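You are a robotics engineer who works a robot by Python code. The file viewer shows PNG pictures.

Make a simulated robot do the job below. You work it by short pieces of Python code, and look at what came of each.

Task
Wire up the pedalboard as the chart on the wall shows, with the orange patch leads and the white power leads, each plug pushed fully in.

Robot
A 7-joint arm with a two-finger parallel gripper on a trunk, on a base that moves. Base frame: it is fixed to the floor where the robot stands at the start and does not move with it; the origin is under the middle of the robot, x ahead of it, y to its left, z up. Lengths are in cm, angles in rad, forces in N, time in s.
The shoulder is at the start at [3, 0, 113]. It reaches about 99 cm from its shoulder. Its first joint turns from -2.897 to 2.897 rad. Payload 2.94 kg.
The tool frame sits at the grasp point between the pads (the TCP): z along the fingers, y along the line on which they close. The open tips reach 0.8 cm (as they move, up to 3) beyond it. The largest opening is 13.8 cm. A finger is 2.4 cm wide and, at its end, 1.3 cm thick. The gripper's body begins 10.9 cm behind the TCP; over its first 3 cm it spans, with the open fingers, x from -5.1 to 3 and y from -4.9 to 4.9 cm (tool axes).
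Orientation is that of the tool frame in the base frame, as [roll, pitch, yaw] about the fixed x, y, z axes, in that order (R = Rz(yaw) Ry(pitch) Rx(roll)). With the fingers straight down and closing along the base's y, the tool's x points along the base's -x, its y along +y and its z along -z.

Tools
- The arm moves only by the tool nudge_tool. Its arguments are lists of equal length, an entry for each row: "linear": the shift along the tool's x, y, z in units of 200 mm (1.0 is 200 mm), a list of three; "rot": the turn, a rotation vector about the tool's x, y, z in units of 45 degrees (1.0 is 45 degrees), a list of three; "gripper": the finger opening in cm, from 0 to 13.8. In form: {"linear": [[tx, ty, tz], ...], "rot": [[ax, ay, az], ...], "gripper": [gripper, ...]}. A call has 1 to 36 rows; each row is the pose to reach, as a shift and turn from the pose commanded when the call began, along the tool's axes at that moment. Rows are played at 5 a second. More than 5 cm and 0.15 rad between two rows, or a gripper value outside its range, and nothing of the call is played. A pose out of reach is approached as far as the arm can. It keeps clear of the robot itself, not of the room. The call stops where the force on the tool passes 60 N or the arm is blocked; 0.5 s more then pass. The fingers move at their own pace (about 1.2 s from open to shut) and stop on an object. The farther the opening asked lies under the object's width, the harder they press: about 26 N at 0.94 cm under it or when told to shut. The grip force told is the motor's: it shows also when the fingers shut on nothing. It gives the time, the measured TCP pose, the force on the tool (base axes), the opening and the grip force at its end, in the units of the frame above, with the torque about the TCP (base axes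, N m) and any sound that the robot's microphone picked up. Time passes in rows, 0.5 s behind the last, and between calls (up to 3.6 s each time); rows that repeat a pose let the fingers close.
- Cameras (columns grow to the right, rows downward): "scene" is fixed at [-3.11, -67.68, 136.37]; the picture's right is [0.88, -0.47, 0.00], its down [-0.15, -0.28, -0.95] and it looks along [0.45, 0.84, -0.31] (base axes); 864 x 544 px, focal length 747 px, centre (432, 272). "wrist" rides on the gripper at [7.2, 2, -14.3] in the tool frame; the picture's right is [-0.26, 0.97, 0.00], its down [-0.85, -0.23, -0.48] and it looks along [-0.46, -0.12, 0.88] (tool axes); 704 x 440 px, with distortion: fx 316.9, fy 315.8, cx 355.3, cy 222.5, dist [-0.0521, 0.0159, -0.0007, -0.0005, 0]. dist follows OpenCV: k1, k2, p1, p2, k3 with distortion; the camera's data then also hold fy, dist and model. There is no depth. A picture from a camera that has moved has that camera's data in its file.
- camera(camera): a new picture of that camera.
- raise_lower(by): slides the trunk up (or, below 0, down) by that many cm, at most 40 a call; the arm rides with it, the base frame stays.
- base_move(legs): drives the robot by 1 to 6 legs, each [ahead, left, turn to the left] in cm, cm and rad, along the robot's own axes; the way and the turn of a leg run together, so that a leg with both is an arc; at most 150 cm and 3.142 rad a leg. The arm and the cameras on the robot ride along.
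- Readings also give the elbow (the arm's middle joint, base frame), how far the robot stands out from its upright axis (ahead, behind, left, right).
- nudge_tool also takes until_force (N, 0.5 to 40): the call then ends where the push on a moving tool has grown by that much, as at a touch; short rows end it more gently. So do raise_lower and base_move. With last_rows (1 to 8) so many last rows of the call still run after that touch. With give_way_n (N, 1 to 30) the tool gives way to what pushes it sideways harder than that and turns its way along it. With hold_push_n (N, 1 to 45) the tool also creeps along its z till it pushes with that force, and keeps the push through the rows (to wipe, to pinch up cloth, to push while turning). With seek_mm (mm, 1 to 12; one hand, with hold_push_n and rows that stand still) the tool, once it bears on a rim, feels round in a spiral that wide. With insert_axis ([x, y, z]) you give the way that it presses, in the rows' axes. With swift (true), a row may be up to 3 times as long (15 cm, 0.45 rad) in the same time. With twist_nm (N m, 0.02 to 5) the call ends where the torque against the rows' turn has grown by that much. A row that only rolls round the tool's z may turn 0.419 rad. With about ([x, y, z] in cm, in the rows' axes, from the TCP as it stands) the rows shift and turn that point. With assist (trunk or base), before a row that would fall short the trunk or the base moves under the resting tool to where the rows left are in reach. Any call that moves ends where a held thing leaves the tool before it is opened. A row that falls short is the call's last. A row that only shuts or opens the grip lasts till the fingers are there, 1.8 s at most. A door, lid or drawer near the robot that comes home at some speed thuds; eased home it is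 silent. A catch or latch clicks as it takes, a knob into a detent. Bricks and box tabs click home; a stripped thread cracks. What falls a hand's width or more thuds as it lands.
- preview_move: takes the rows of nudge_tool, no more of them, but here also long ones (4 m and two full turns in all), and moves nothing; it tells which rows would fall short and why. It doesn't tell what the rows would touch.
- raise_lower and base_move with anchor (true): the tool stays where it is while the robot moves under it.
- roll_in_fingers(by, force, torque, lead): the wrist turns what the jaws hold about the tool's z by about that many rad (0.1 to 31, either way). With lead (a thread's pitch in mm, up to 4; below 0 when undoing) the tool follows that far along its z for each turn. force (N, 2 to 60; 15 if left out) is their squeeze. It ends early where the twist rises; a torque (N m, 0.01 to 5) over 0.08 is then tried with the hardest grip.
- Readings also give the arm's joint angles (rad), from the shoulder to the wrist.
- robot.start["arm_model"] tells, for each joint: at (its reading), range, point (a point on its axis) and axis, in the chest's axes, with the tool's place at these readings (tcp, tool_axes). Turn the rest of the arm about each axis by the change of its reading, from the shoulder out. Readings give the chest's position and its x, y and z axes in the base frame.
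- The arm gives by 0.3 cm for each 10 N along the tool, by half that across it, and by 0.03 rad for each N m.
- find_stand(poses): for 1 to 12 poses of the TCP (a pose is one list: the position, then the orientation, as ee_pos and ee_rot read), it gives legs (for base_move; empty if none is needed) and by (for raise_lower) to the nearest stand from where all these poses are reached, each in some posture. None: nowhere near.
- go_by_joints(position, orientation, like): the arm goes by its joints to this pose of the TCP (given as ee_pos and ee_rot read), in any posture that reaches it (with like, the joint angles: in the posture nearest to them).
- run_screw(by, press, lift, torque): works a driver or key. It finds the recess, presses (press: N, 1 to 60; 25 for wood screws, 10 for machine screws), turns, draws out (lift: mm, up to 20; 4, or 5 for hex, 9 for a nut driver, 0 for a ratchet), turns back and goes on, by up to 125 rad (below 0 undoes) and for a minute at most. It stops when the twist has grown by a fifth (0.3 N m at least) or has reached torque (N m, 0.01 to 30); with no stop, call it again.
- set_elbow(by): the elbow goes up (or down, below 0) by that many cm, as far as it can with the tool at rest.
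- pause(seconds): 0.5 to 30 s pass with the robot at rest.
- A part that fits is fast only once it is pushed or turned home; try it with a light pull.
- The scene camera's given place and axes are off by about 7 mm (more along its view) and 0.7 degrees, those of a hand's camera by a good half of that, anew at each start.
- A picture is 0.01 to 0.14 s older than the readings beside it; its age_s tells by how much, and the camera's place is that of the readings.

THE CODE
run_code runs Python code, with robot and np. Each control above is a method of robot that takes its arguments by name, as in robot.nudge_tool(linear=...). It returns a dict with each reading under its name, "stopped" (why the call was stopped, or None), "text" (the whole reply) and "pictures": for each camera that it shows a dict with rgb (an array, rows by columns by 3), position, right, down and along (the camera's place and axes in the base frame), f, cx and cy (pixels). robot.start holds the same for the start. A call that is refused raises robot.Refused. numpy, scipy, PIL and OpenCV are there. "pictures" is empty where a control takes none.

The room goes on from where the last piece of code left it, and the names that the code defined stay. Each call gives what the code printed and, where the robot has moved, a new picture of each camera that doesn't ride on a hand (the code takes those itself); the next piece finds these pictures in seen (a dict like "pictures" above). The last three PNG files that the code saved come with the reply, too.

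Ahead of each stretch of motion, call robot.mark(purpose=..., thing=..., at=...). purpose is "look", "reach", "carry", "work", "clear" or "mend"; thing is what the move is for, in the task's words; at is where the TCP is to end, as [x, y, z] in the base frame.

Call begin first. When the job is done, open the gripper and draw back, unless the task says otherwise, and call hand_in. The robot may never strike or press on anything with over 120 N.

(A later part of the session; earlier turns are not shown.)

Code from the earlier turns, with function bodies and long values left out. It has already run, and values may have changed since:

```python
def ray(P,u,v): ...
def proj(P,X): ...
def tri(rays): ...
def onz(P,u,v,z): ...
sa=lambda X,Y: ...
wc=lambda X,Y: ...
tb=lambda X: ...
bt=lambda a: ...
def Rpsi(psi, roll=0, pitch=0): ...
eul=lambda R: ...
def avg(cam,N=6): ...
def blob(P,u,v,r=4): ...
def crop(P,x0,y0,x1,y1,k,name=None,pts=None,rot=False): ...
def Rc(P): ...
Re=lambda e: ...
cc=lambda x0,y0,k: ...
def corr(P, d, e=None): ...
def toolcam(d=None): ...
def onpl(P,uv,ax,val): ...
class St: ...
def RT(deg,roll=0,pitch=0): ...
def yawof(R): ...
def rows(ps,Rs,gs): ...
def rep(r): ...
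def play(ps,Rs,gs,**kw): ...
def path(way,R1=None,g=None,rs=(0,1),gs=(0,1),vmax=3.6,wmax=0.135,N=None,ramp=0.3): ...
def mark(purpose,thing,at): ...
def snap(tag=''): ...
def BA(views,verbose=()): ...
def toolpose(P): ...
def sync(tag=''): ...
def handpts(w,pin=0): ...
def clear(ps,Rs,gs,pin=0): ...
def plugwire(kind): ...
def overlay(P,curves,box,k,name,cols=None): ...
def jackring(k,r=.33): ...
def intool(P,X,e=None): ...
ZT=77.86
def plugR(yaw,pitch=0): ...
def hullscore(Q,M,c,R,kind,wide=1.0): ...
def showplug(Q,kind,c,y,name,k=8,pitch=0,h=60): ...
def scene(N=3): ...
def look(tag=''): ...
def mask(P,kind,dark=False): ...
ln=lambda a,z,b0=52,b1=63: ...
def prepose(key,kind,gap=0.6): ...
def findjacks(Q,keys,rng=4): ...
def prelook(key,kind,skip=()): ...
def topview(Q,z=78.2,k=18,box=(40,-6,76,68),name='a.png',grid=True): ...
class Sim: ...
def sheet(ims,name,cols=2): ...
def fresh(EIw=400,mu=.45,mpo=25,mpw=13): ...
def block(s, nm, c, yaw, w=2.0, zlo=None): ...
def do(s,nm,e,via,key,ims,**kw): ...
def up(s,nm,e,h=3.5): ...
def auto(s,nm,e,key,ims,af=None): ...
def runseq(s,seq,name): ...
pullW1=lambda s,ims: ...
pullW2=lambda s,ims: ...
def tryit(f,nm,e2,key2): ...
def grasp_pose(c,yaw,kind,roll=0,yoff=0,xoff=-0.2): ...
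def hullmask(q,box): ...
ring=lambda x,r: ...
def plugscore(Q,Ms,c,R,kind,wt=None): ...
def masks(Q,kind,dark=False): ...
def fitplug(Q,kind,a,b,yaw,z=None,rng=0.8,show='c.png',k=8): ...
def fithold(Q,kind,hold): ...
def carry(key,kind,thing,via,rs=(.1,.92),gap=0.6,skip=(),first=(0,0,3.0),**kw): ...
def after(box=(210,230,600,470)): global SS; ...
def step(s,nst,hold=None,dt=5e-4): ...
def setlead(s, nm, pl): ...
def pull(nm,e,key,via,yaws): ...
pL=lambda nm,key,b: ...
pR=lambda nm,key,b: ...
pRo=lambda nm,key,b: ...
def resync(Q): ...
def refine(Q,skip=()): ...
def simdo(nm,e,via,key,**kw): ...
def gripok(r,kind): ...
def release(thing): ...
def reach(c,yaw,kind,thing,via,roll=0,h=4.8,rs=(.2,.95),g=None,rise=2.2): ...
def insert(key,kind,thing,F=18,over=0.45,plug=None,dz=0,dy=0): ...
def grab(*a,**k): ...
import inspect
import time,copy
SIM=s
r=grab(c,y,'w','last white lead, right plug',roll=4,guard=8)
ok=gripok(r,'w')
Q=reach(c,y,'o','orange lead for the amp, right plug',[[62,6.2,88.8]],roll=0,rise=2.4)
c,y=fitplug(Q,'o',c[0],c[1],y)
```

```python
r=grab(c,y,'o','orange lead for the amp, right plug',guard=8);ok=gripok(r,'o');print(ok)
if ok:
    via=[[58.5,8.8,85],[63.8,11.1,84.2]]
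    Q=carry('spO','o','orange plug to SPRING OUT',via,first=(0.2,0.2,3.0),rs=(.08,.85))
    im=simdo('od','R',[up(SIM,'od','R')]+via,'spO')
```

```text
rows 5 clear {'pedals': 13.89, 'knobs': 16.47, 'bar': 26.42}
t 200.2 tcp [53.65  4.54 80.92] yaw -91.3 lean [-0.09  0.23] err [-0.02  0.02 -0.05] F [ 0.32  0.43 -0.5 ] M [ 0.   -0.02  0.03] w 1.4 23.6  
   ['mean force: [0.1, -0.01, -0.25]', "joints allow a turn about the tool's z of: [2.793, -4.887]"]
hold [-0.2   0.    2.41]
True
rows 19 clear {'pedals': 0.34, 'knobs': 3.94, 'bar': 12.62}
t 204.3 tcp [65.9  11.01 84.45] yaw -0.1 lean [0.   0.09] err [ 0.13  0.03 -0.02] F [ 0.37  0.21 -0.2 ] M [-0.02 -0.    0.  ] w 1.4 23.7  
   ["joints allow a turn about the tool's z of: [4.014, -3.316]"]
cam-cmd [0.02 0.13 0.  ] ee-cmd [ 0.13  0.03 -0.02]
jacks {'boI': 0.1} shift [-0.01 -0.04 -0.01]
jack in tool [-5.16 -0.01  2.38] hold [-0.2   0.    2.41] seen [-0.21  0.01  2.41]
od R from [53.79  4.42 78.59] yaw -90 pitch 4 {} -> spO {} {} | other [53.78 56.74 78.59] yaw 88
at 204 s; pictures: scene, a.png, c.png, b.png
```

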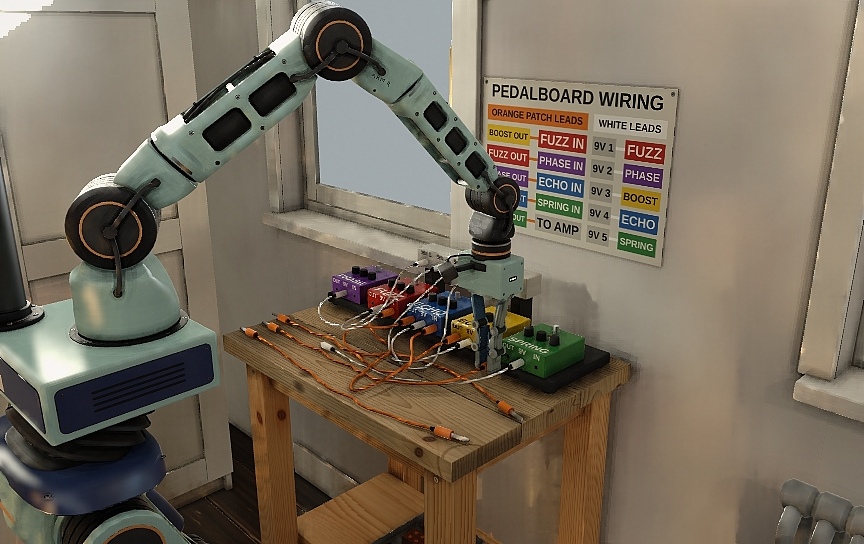

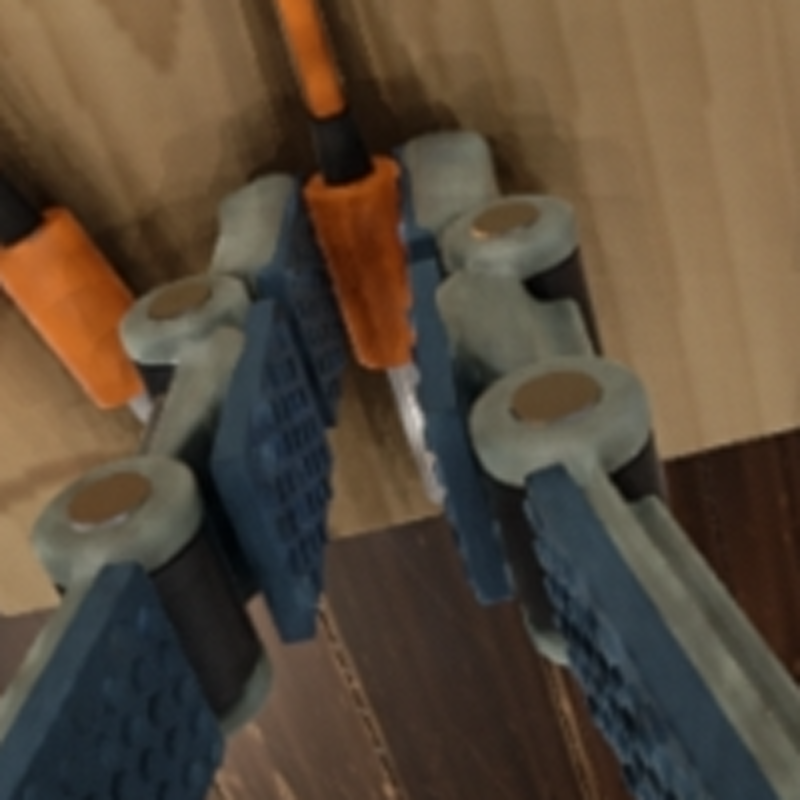

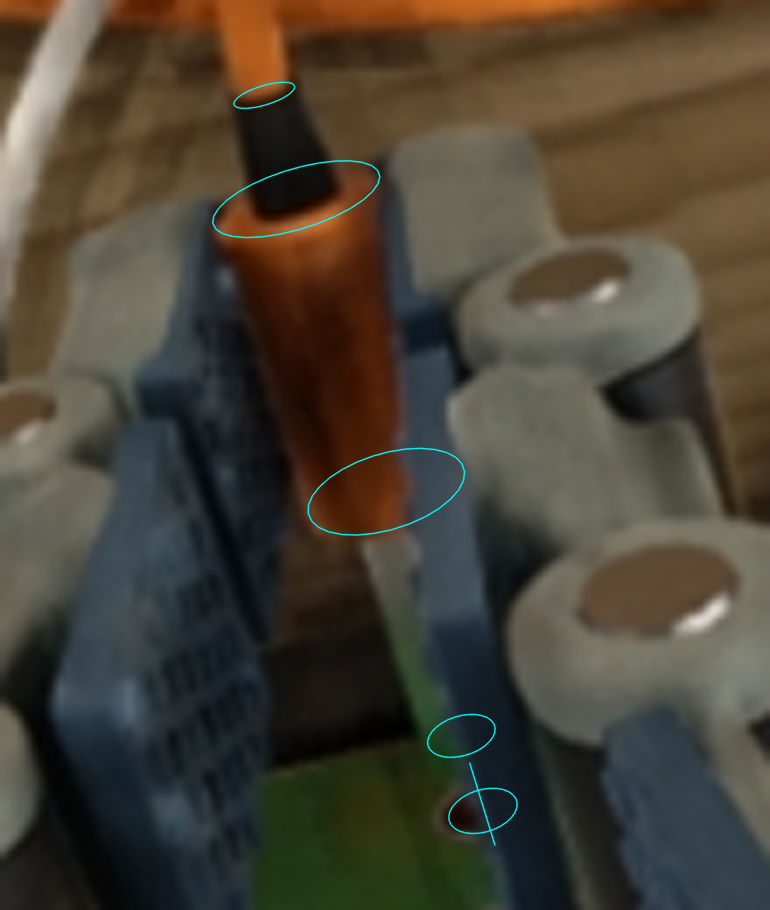

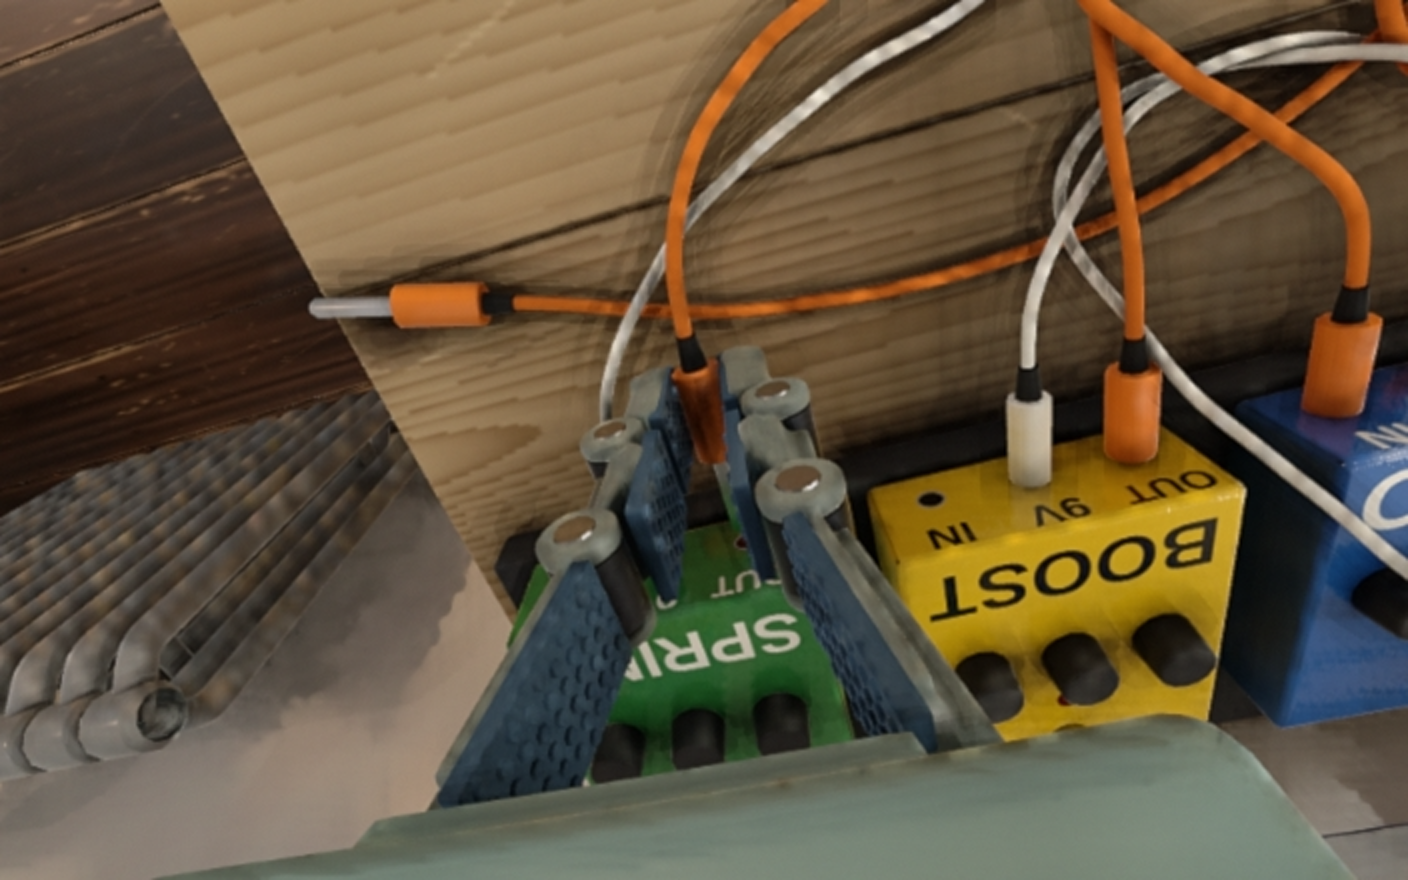

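```python
print(insert('spO','o','orange plug into SPRING OUT')); after()
```

```text
travel 3.57 gap 0.57 side [ 0.   -0.02  0.02]
t 206.8 tcp [69.33 10.94 84.38] yaw 0.5 lean [-0.46 -0.1 ] err [-0.49 -0.04 -0.09] F [-9.36  1.41  0.6 ] M [0.07 0.16 0.02] w 1.4 23.3  
   ["joints allow a turn about the tool's z of: [3.84, -3.316]", 'heard: snap']
past home by -0.04
t 207.5 tcp [69.31 10.95 84.33] yaw 0.5 lean [ 0.4 -0.2] err [ 0.2  -0.03 -0.14] F [ 3.76  0.11 -2.1 ] M [-0.01 -0.02  0.01] w 1.4 22.6  
   ["joints allow a turn about the tool's z of: [4.014, -3.316]"]
True
at 208 s; pictures: scene, c.png, a.png, b.png
```

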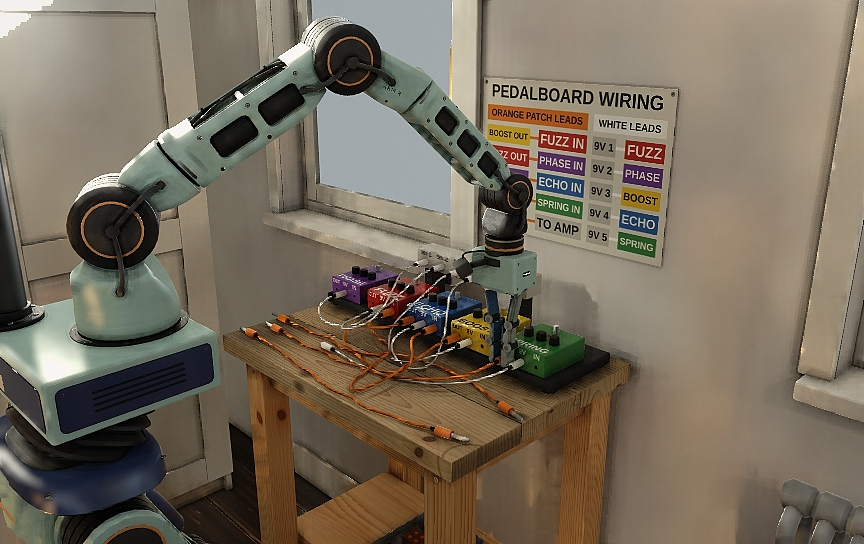

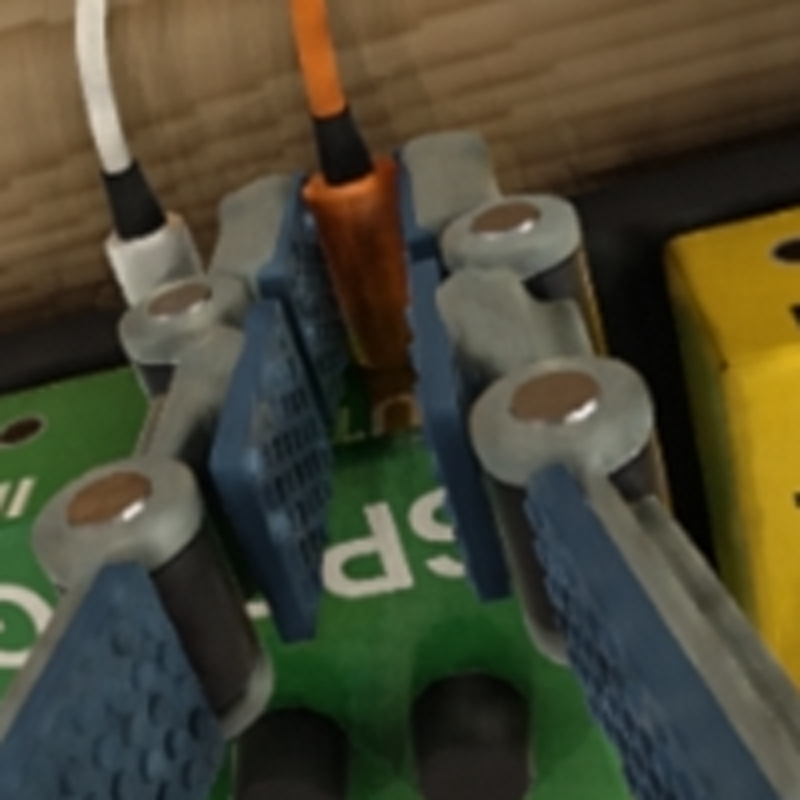

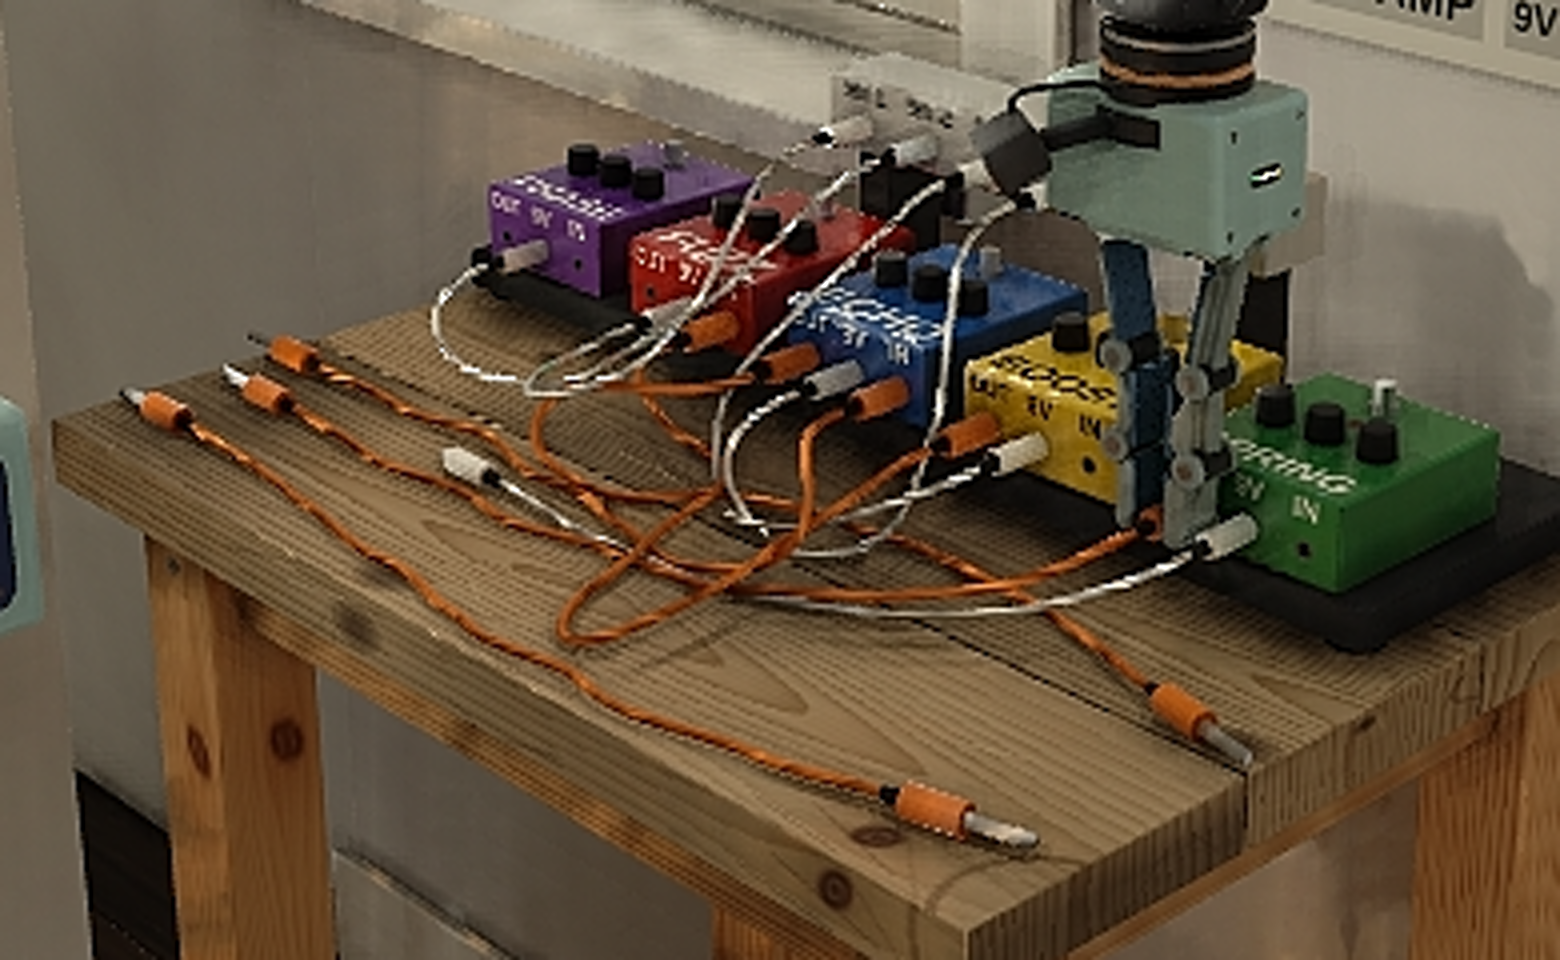

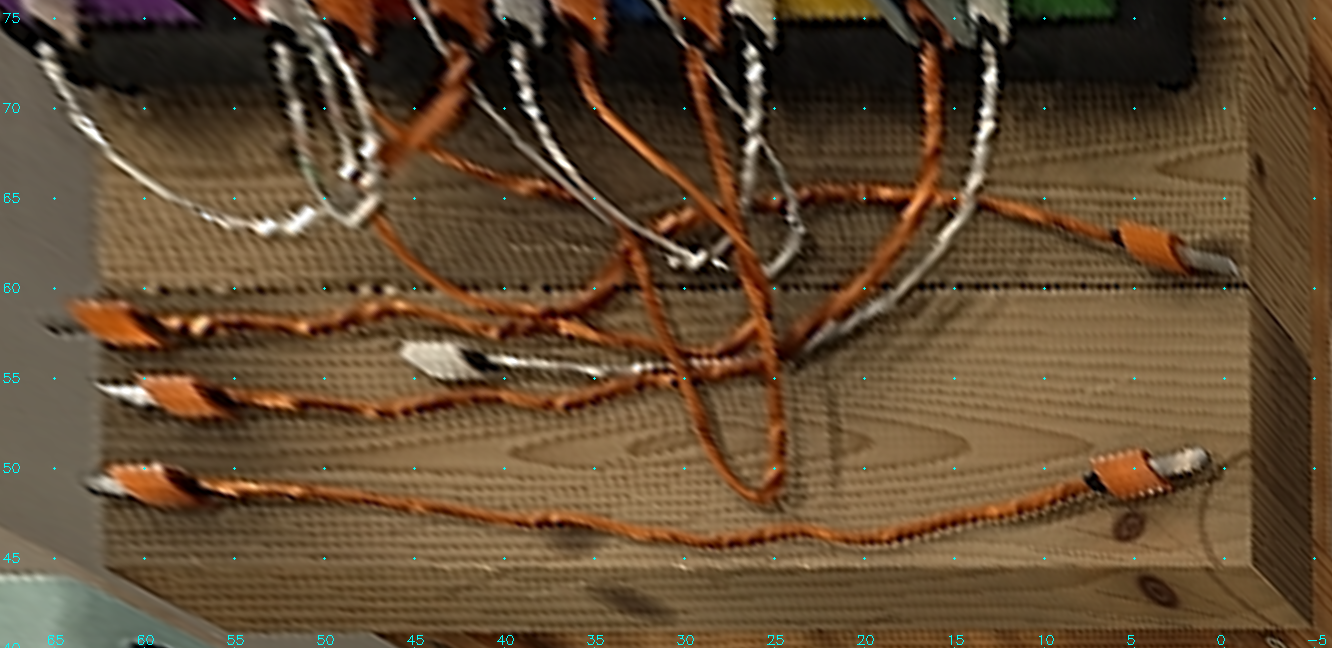

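```python
c=np.array([61.64,3.4,ZT+.7]);y=-106
release('orange plug in SPRING OUT')
Q=reach(c,y,'o','ECHO OUT lead, free plug',[[65.5,8,88.6]],roll=0,rise=2.6,rs=(.12,.97))
c,y=fitplug(Q,'o',c[0],c[1],y)
```

```text
t 208.0 tcp [69.16 10.97 84.37] yaw 0.3 lean [-0.    0.09] err [-0.07 -0.01 -0.1 ] F [-0.27 -0.24  0.1 ] M [ 0.03 -0.01  0.02] w 1.97 0.0  
   ["joints allow a turn about the tool's z of: [4.014, -3.316]"]
rows 19 clear {'pedals': 0.03, 'knobs': 3.36, 'bar': 9.35}
t 212.2 tcp [61.84  3.66 85.8 ] yaw -106.1 lean [-0.13  0.28] err [0.15 0.07 0.03] F [-1.17 -0.1  -0.2 ] M [0.   0.01 0.  ] w 1.97 0.1  
   ["joints allow a turn about the tool's z of: [2.443, -5.061]"]
cam-cmd [-0.06 -0.07 -0.02] ee-cmd [0.15 0.07 0.03]
no jacks seen
plug [61.56  3.28 78.56] yaw -106.3 score 351
at 212 s; pictures: scene, b.png, c.png
```

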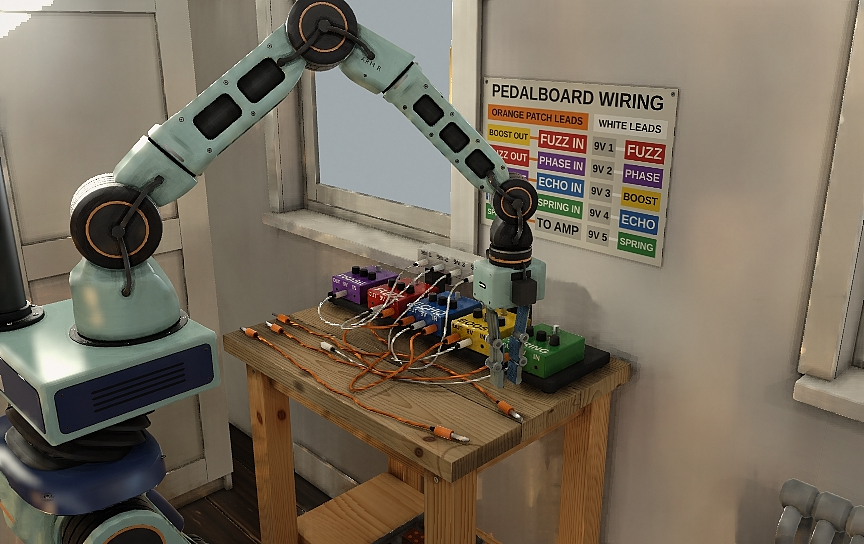

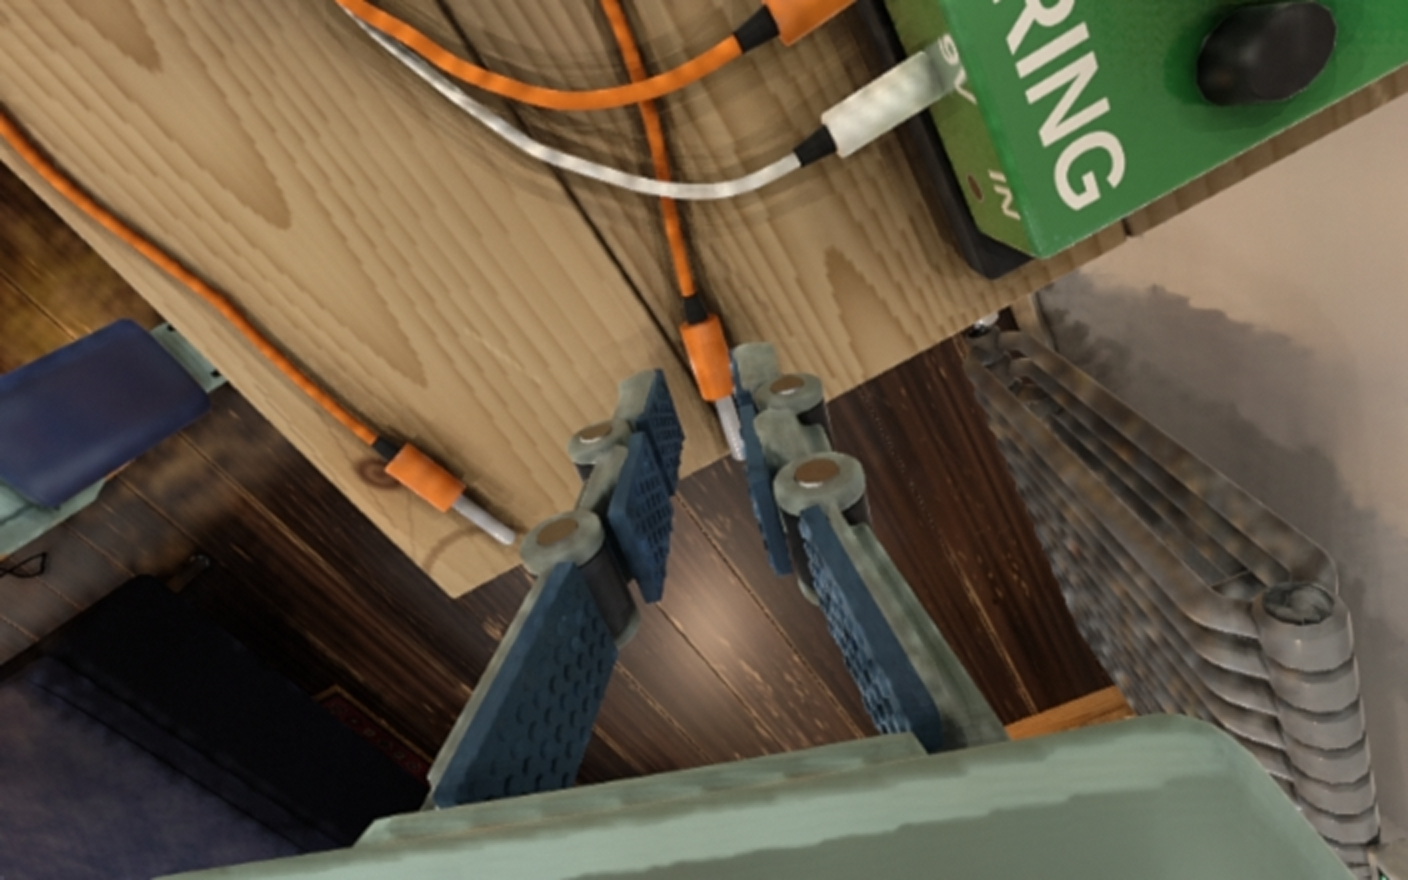

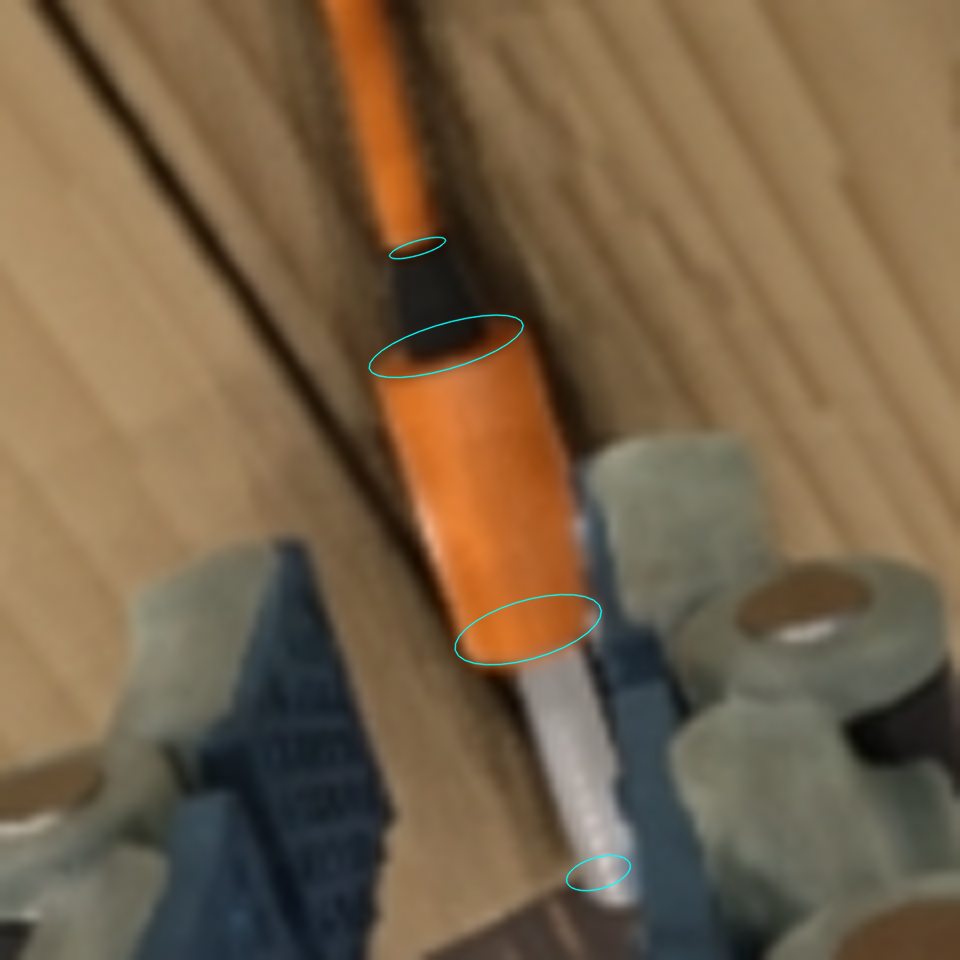

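```python
r=grab(c,y,'o','ECHO OUT lead, free plug',guard=8);ok=gripok(r,'o');print(ok)
if ok:
    via=[[63.0,4.1,81.7]]
    Q=carry('spI','o','orange plug to SPRING IN',via,first=(0.1,0.1,1.8),rs=(.08,.95))
    im=simdo('ob','R',[up(SIM,'ob','R',1.8)]+via,'spI')
```

```text
rows 5 clear {'pedals': 5.71, 'knobs': 8.76, 'bar': 20.23}
t 215.4 tcp [61.69  3.44 80.98] yaw -106.1 lean [ 0.25 -0.07] err [ 0.07 -0.04  0.01] F [ 0.61 -0.06  1.2 ] M [ 0.01 -0.07  0.  ] w 1.35 24.9  
   ['mean force: [-0.21, 0.03, -0.09]', "joints allow a turn about the tool's z of: [2.443, -5.061]"]
hold [-0.2   0.    2.39]
True
rows 19 clear {'pedals': 0.31, 'knobs': 3.91, 'bar': 14.73}
t 219.5 tcp [65.83  4.84 84.5 ] yaw 0.5 lean [ 0.   -0.32] err [0.04 0.06 0.05] F [-0.86  0.65 -0.7 ] M [ 0.03 -0.03 -0.01] w 1.41 24.7  
   ["joints allow a turn about the tool's z of: [4.014, -3.142]"]
cam-cmd [-0.03 -0.11 -0.06] ee-cmd [0.04 0.06 0.05]
jacks {'boI': 0.1} shift [ 0.01 -0.05 -0.02]
jack in tool [-5.18  0.06  2.36] hold [-0.2   0.    2.39] seen [-0.12 -0.    2.39]
ob R from [63.02  3.72 78.6 ] yaw -119 pitch 5 {} -> spI {} {} | other [69.49 35.36 82.06] yaw -0
at 219 s; pictures: scene, a.png, c.png, b.png
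```

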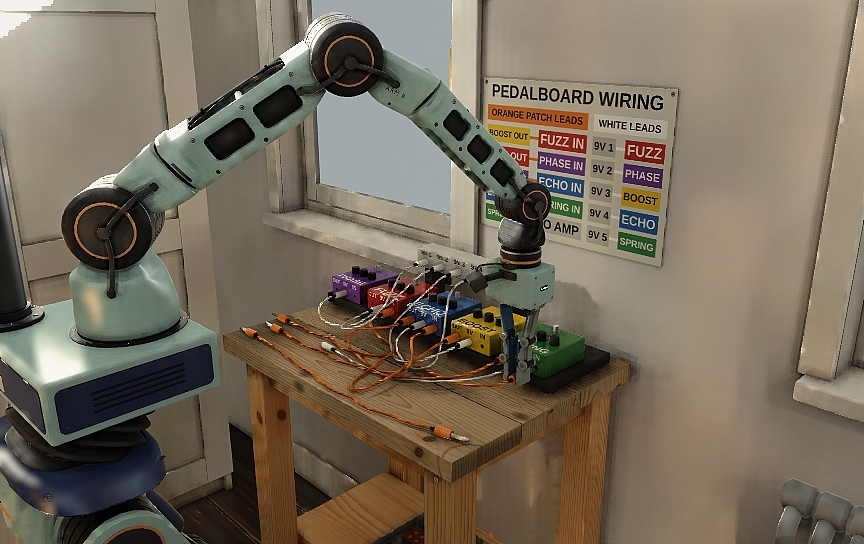

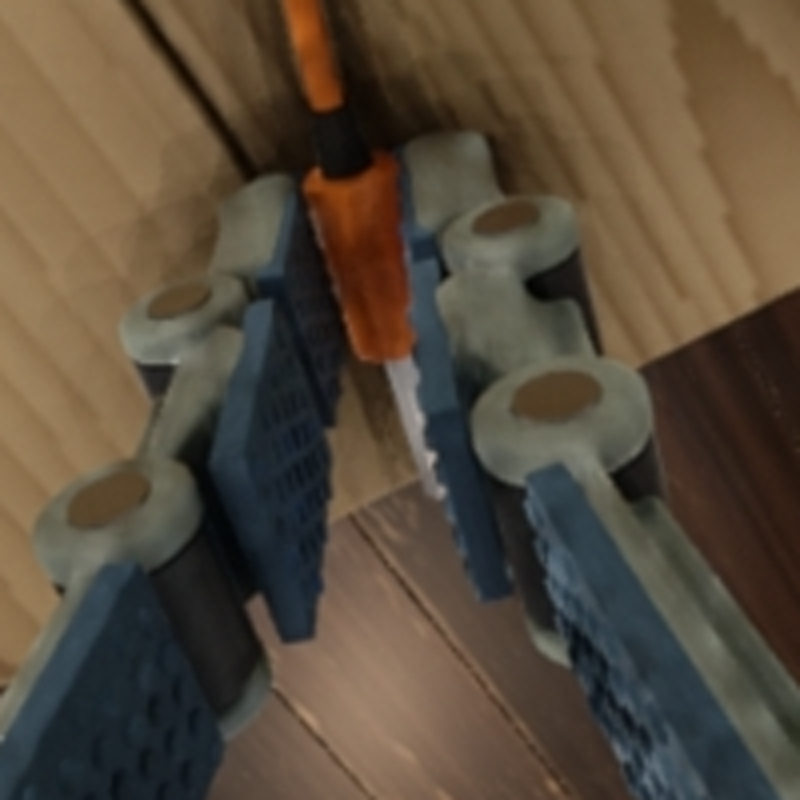

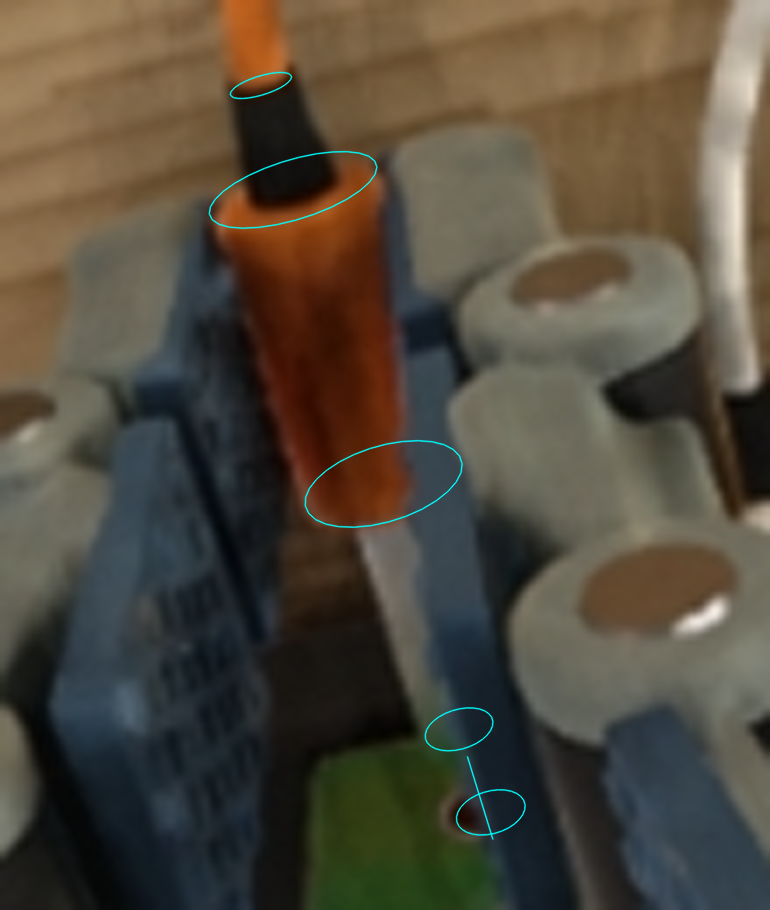

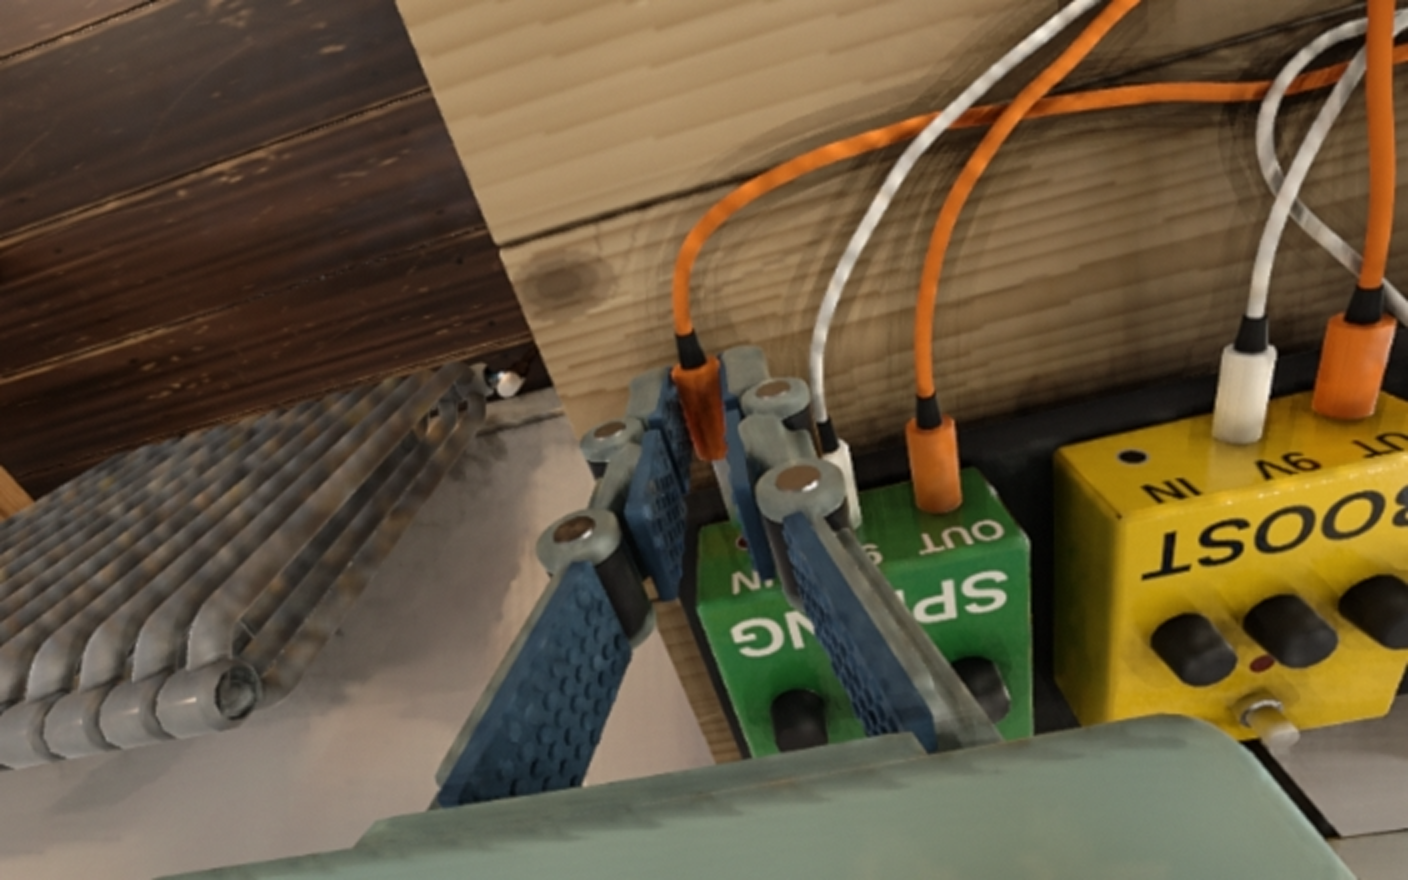

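```python
print(insert('spI','o','orange plug into SPRING IN',dy=-0.03)); after()
```

```text
travel 3.69 gap 0.69 side [0.   0.05 0.03]
t 221.9 tcp [69.35  4.81 84.56] yaw -0.2 lean [-0.57 -0.2 ] err [-0.59  0.06  0.11] F [-9.48 -0.94  0.6 ] M [0.   0.16 0.03] w 1.39 24.4  
   ["joints allow a turn about the tool's z of: [3.84, -3.142]", 'heard: snap']
past home by -0.14
t 222.5 tcp [69.31  4.82 84.51] yaw -0.3 lean [ 0.23 -0.38] err [0.14 0.07 0.06] F [ 3.39 -1.24 -1.6 ] M [ 0.   -0.03 -0.05] w 1.39 25.0  
   ["joints allow a turn about the tool's z of: [4.014, -3.142]"]
True
at 223 s; pictures: scene, c.png, a.png, b.png
```

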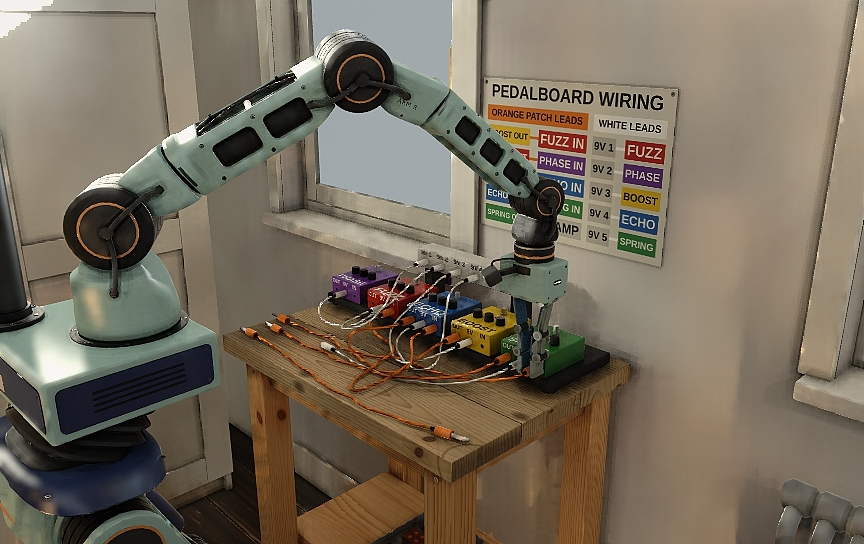

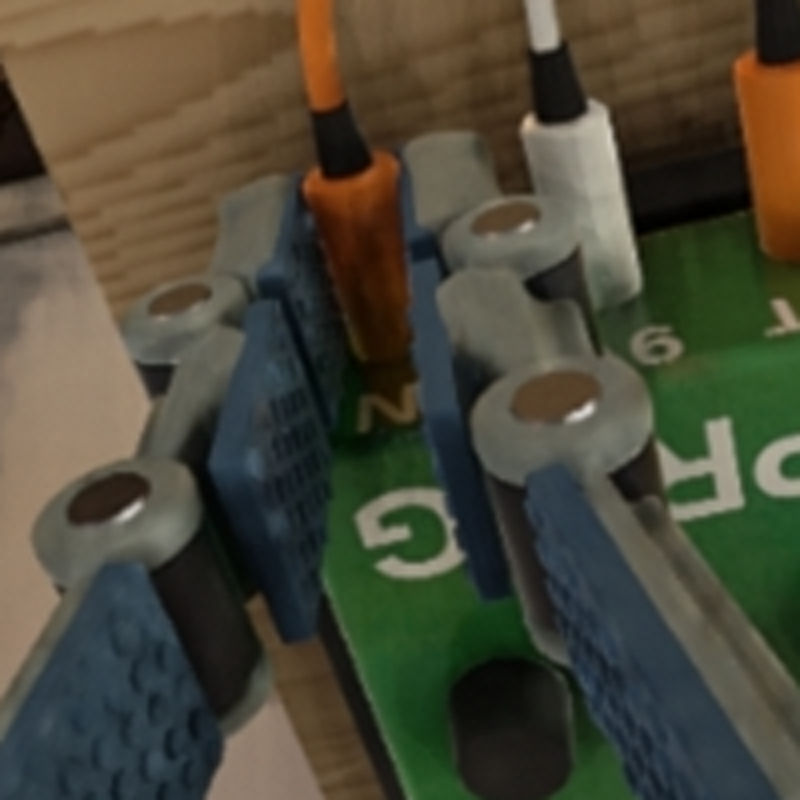

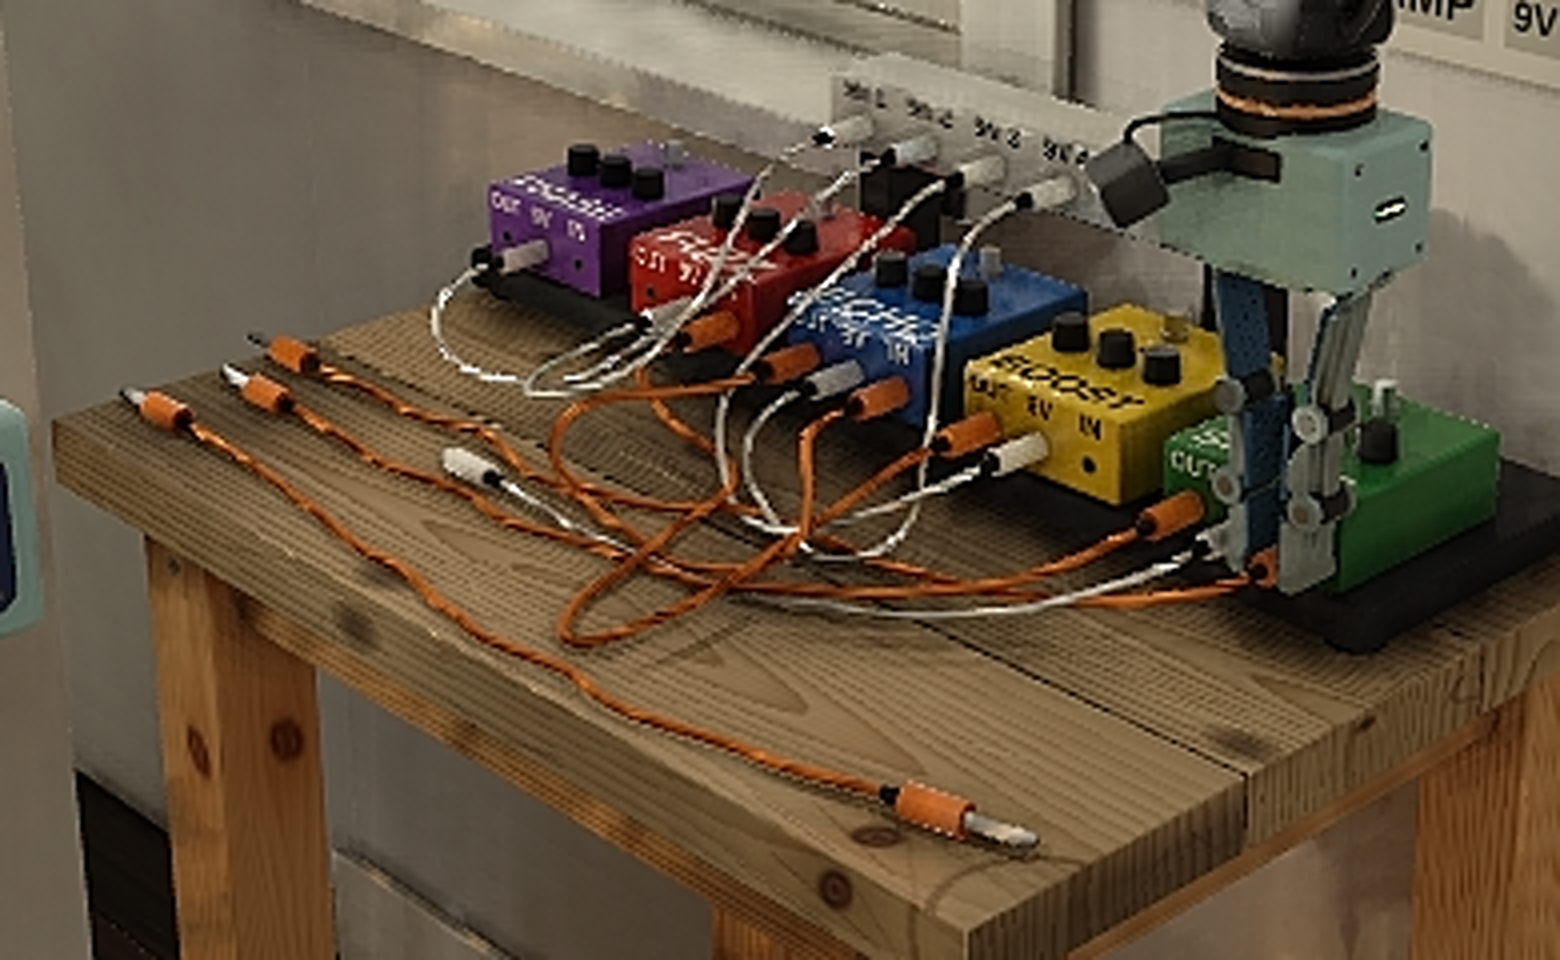

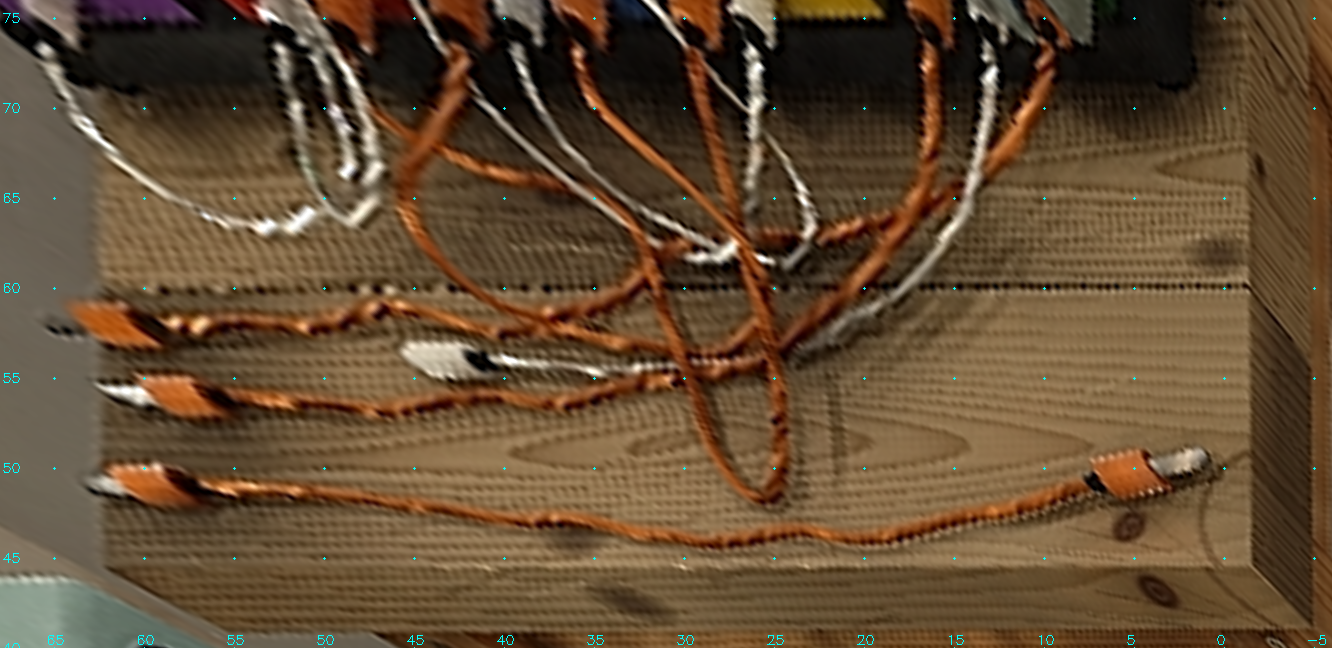

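```python
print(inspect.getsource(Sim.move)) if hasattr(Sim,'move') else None
def film(s,nm,e,via,key,nf=6,**kw):
    ims=[];orig=s.move
    def mv(nm_,e_,cs,ds,T):
        idx=np.array_split(np.arange(len(cs)),nf)
        for ii in idx:
            orig(nm_,e_,[cs[i] for i in ii],ds[ii],T);ims.append(s.draw('%s %s'%(nm,np.round(cs[ii[-1]])),k=6))
    s.move=mv
    try:s.carry(nm,e,via,key,**kw)
    finally:del s.move
    ims.append(s.draw('end',k=6));return ims
sA=copy.deepcopy(SIM)
viaA=[[54.5,42,88],[60,28,91],[71,21,92]]
i1=film(sA,'od','L',[up(sA,'od','L')]+viaA,'amp',nf=3)
sB=copy.deepcopy(sA)
viaB=[[47,35,85],[47,24,89],[58,21,92],[71,24.5,92]]
i2=film(sB,'wc','L',[up(sB,'wc','L')]+viaB,'v5',nf=7)
sheet(i1+i2,'a.png',4)
```

```text
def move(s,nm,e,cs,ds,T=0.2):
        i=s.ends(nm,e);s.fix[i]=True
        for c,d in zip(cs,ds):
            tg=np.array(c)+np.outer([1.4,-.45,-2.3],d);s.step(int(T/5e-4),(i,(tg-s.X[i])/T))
at 223 s; pictures: a.png
```

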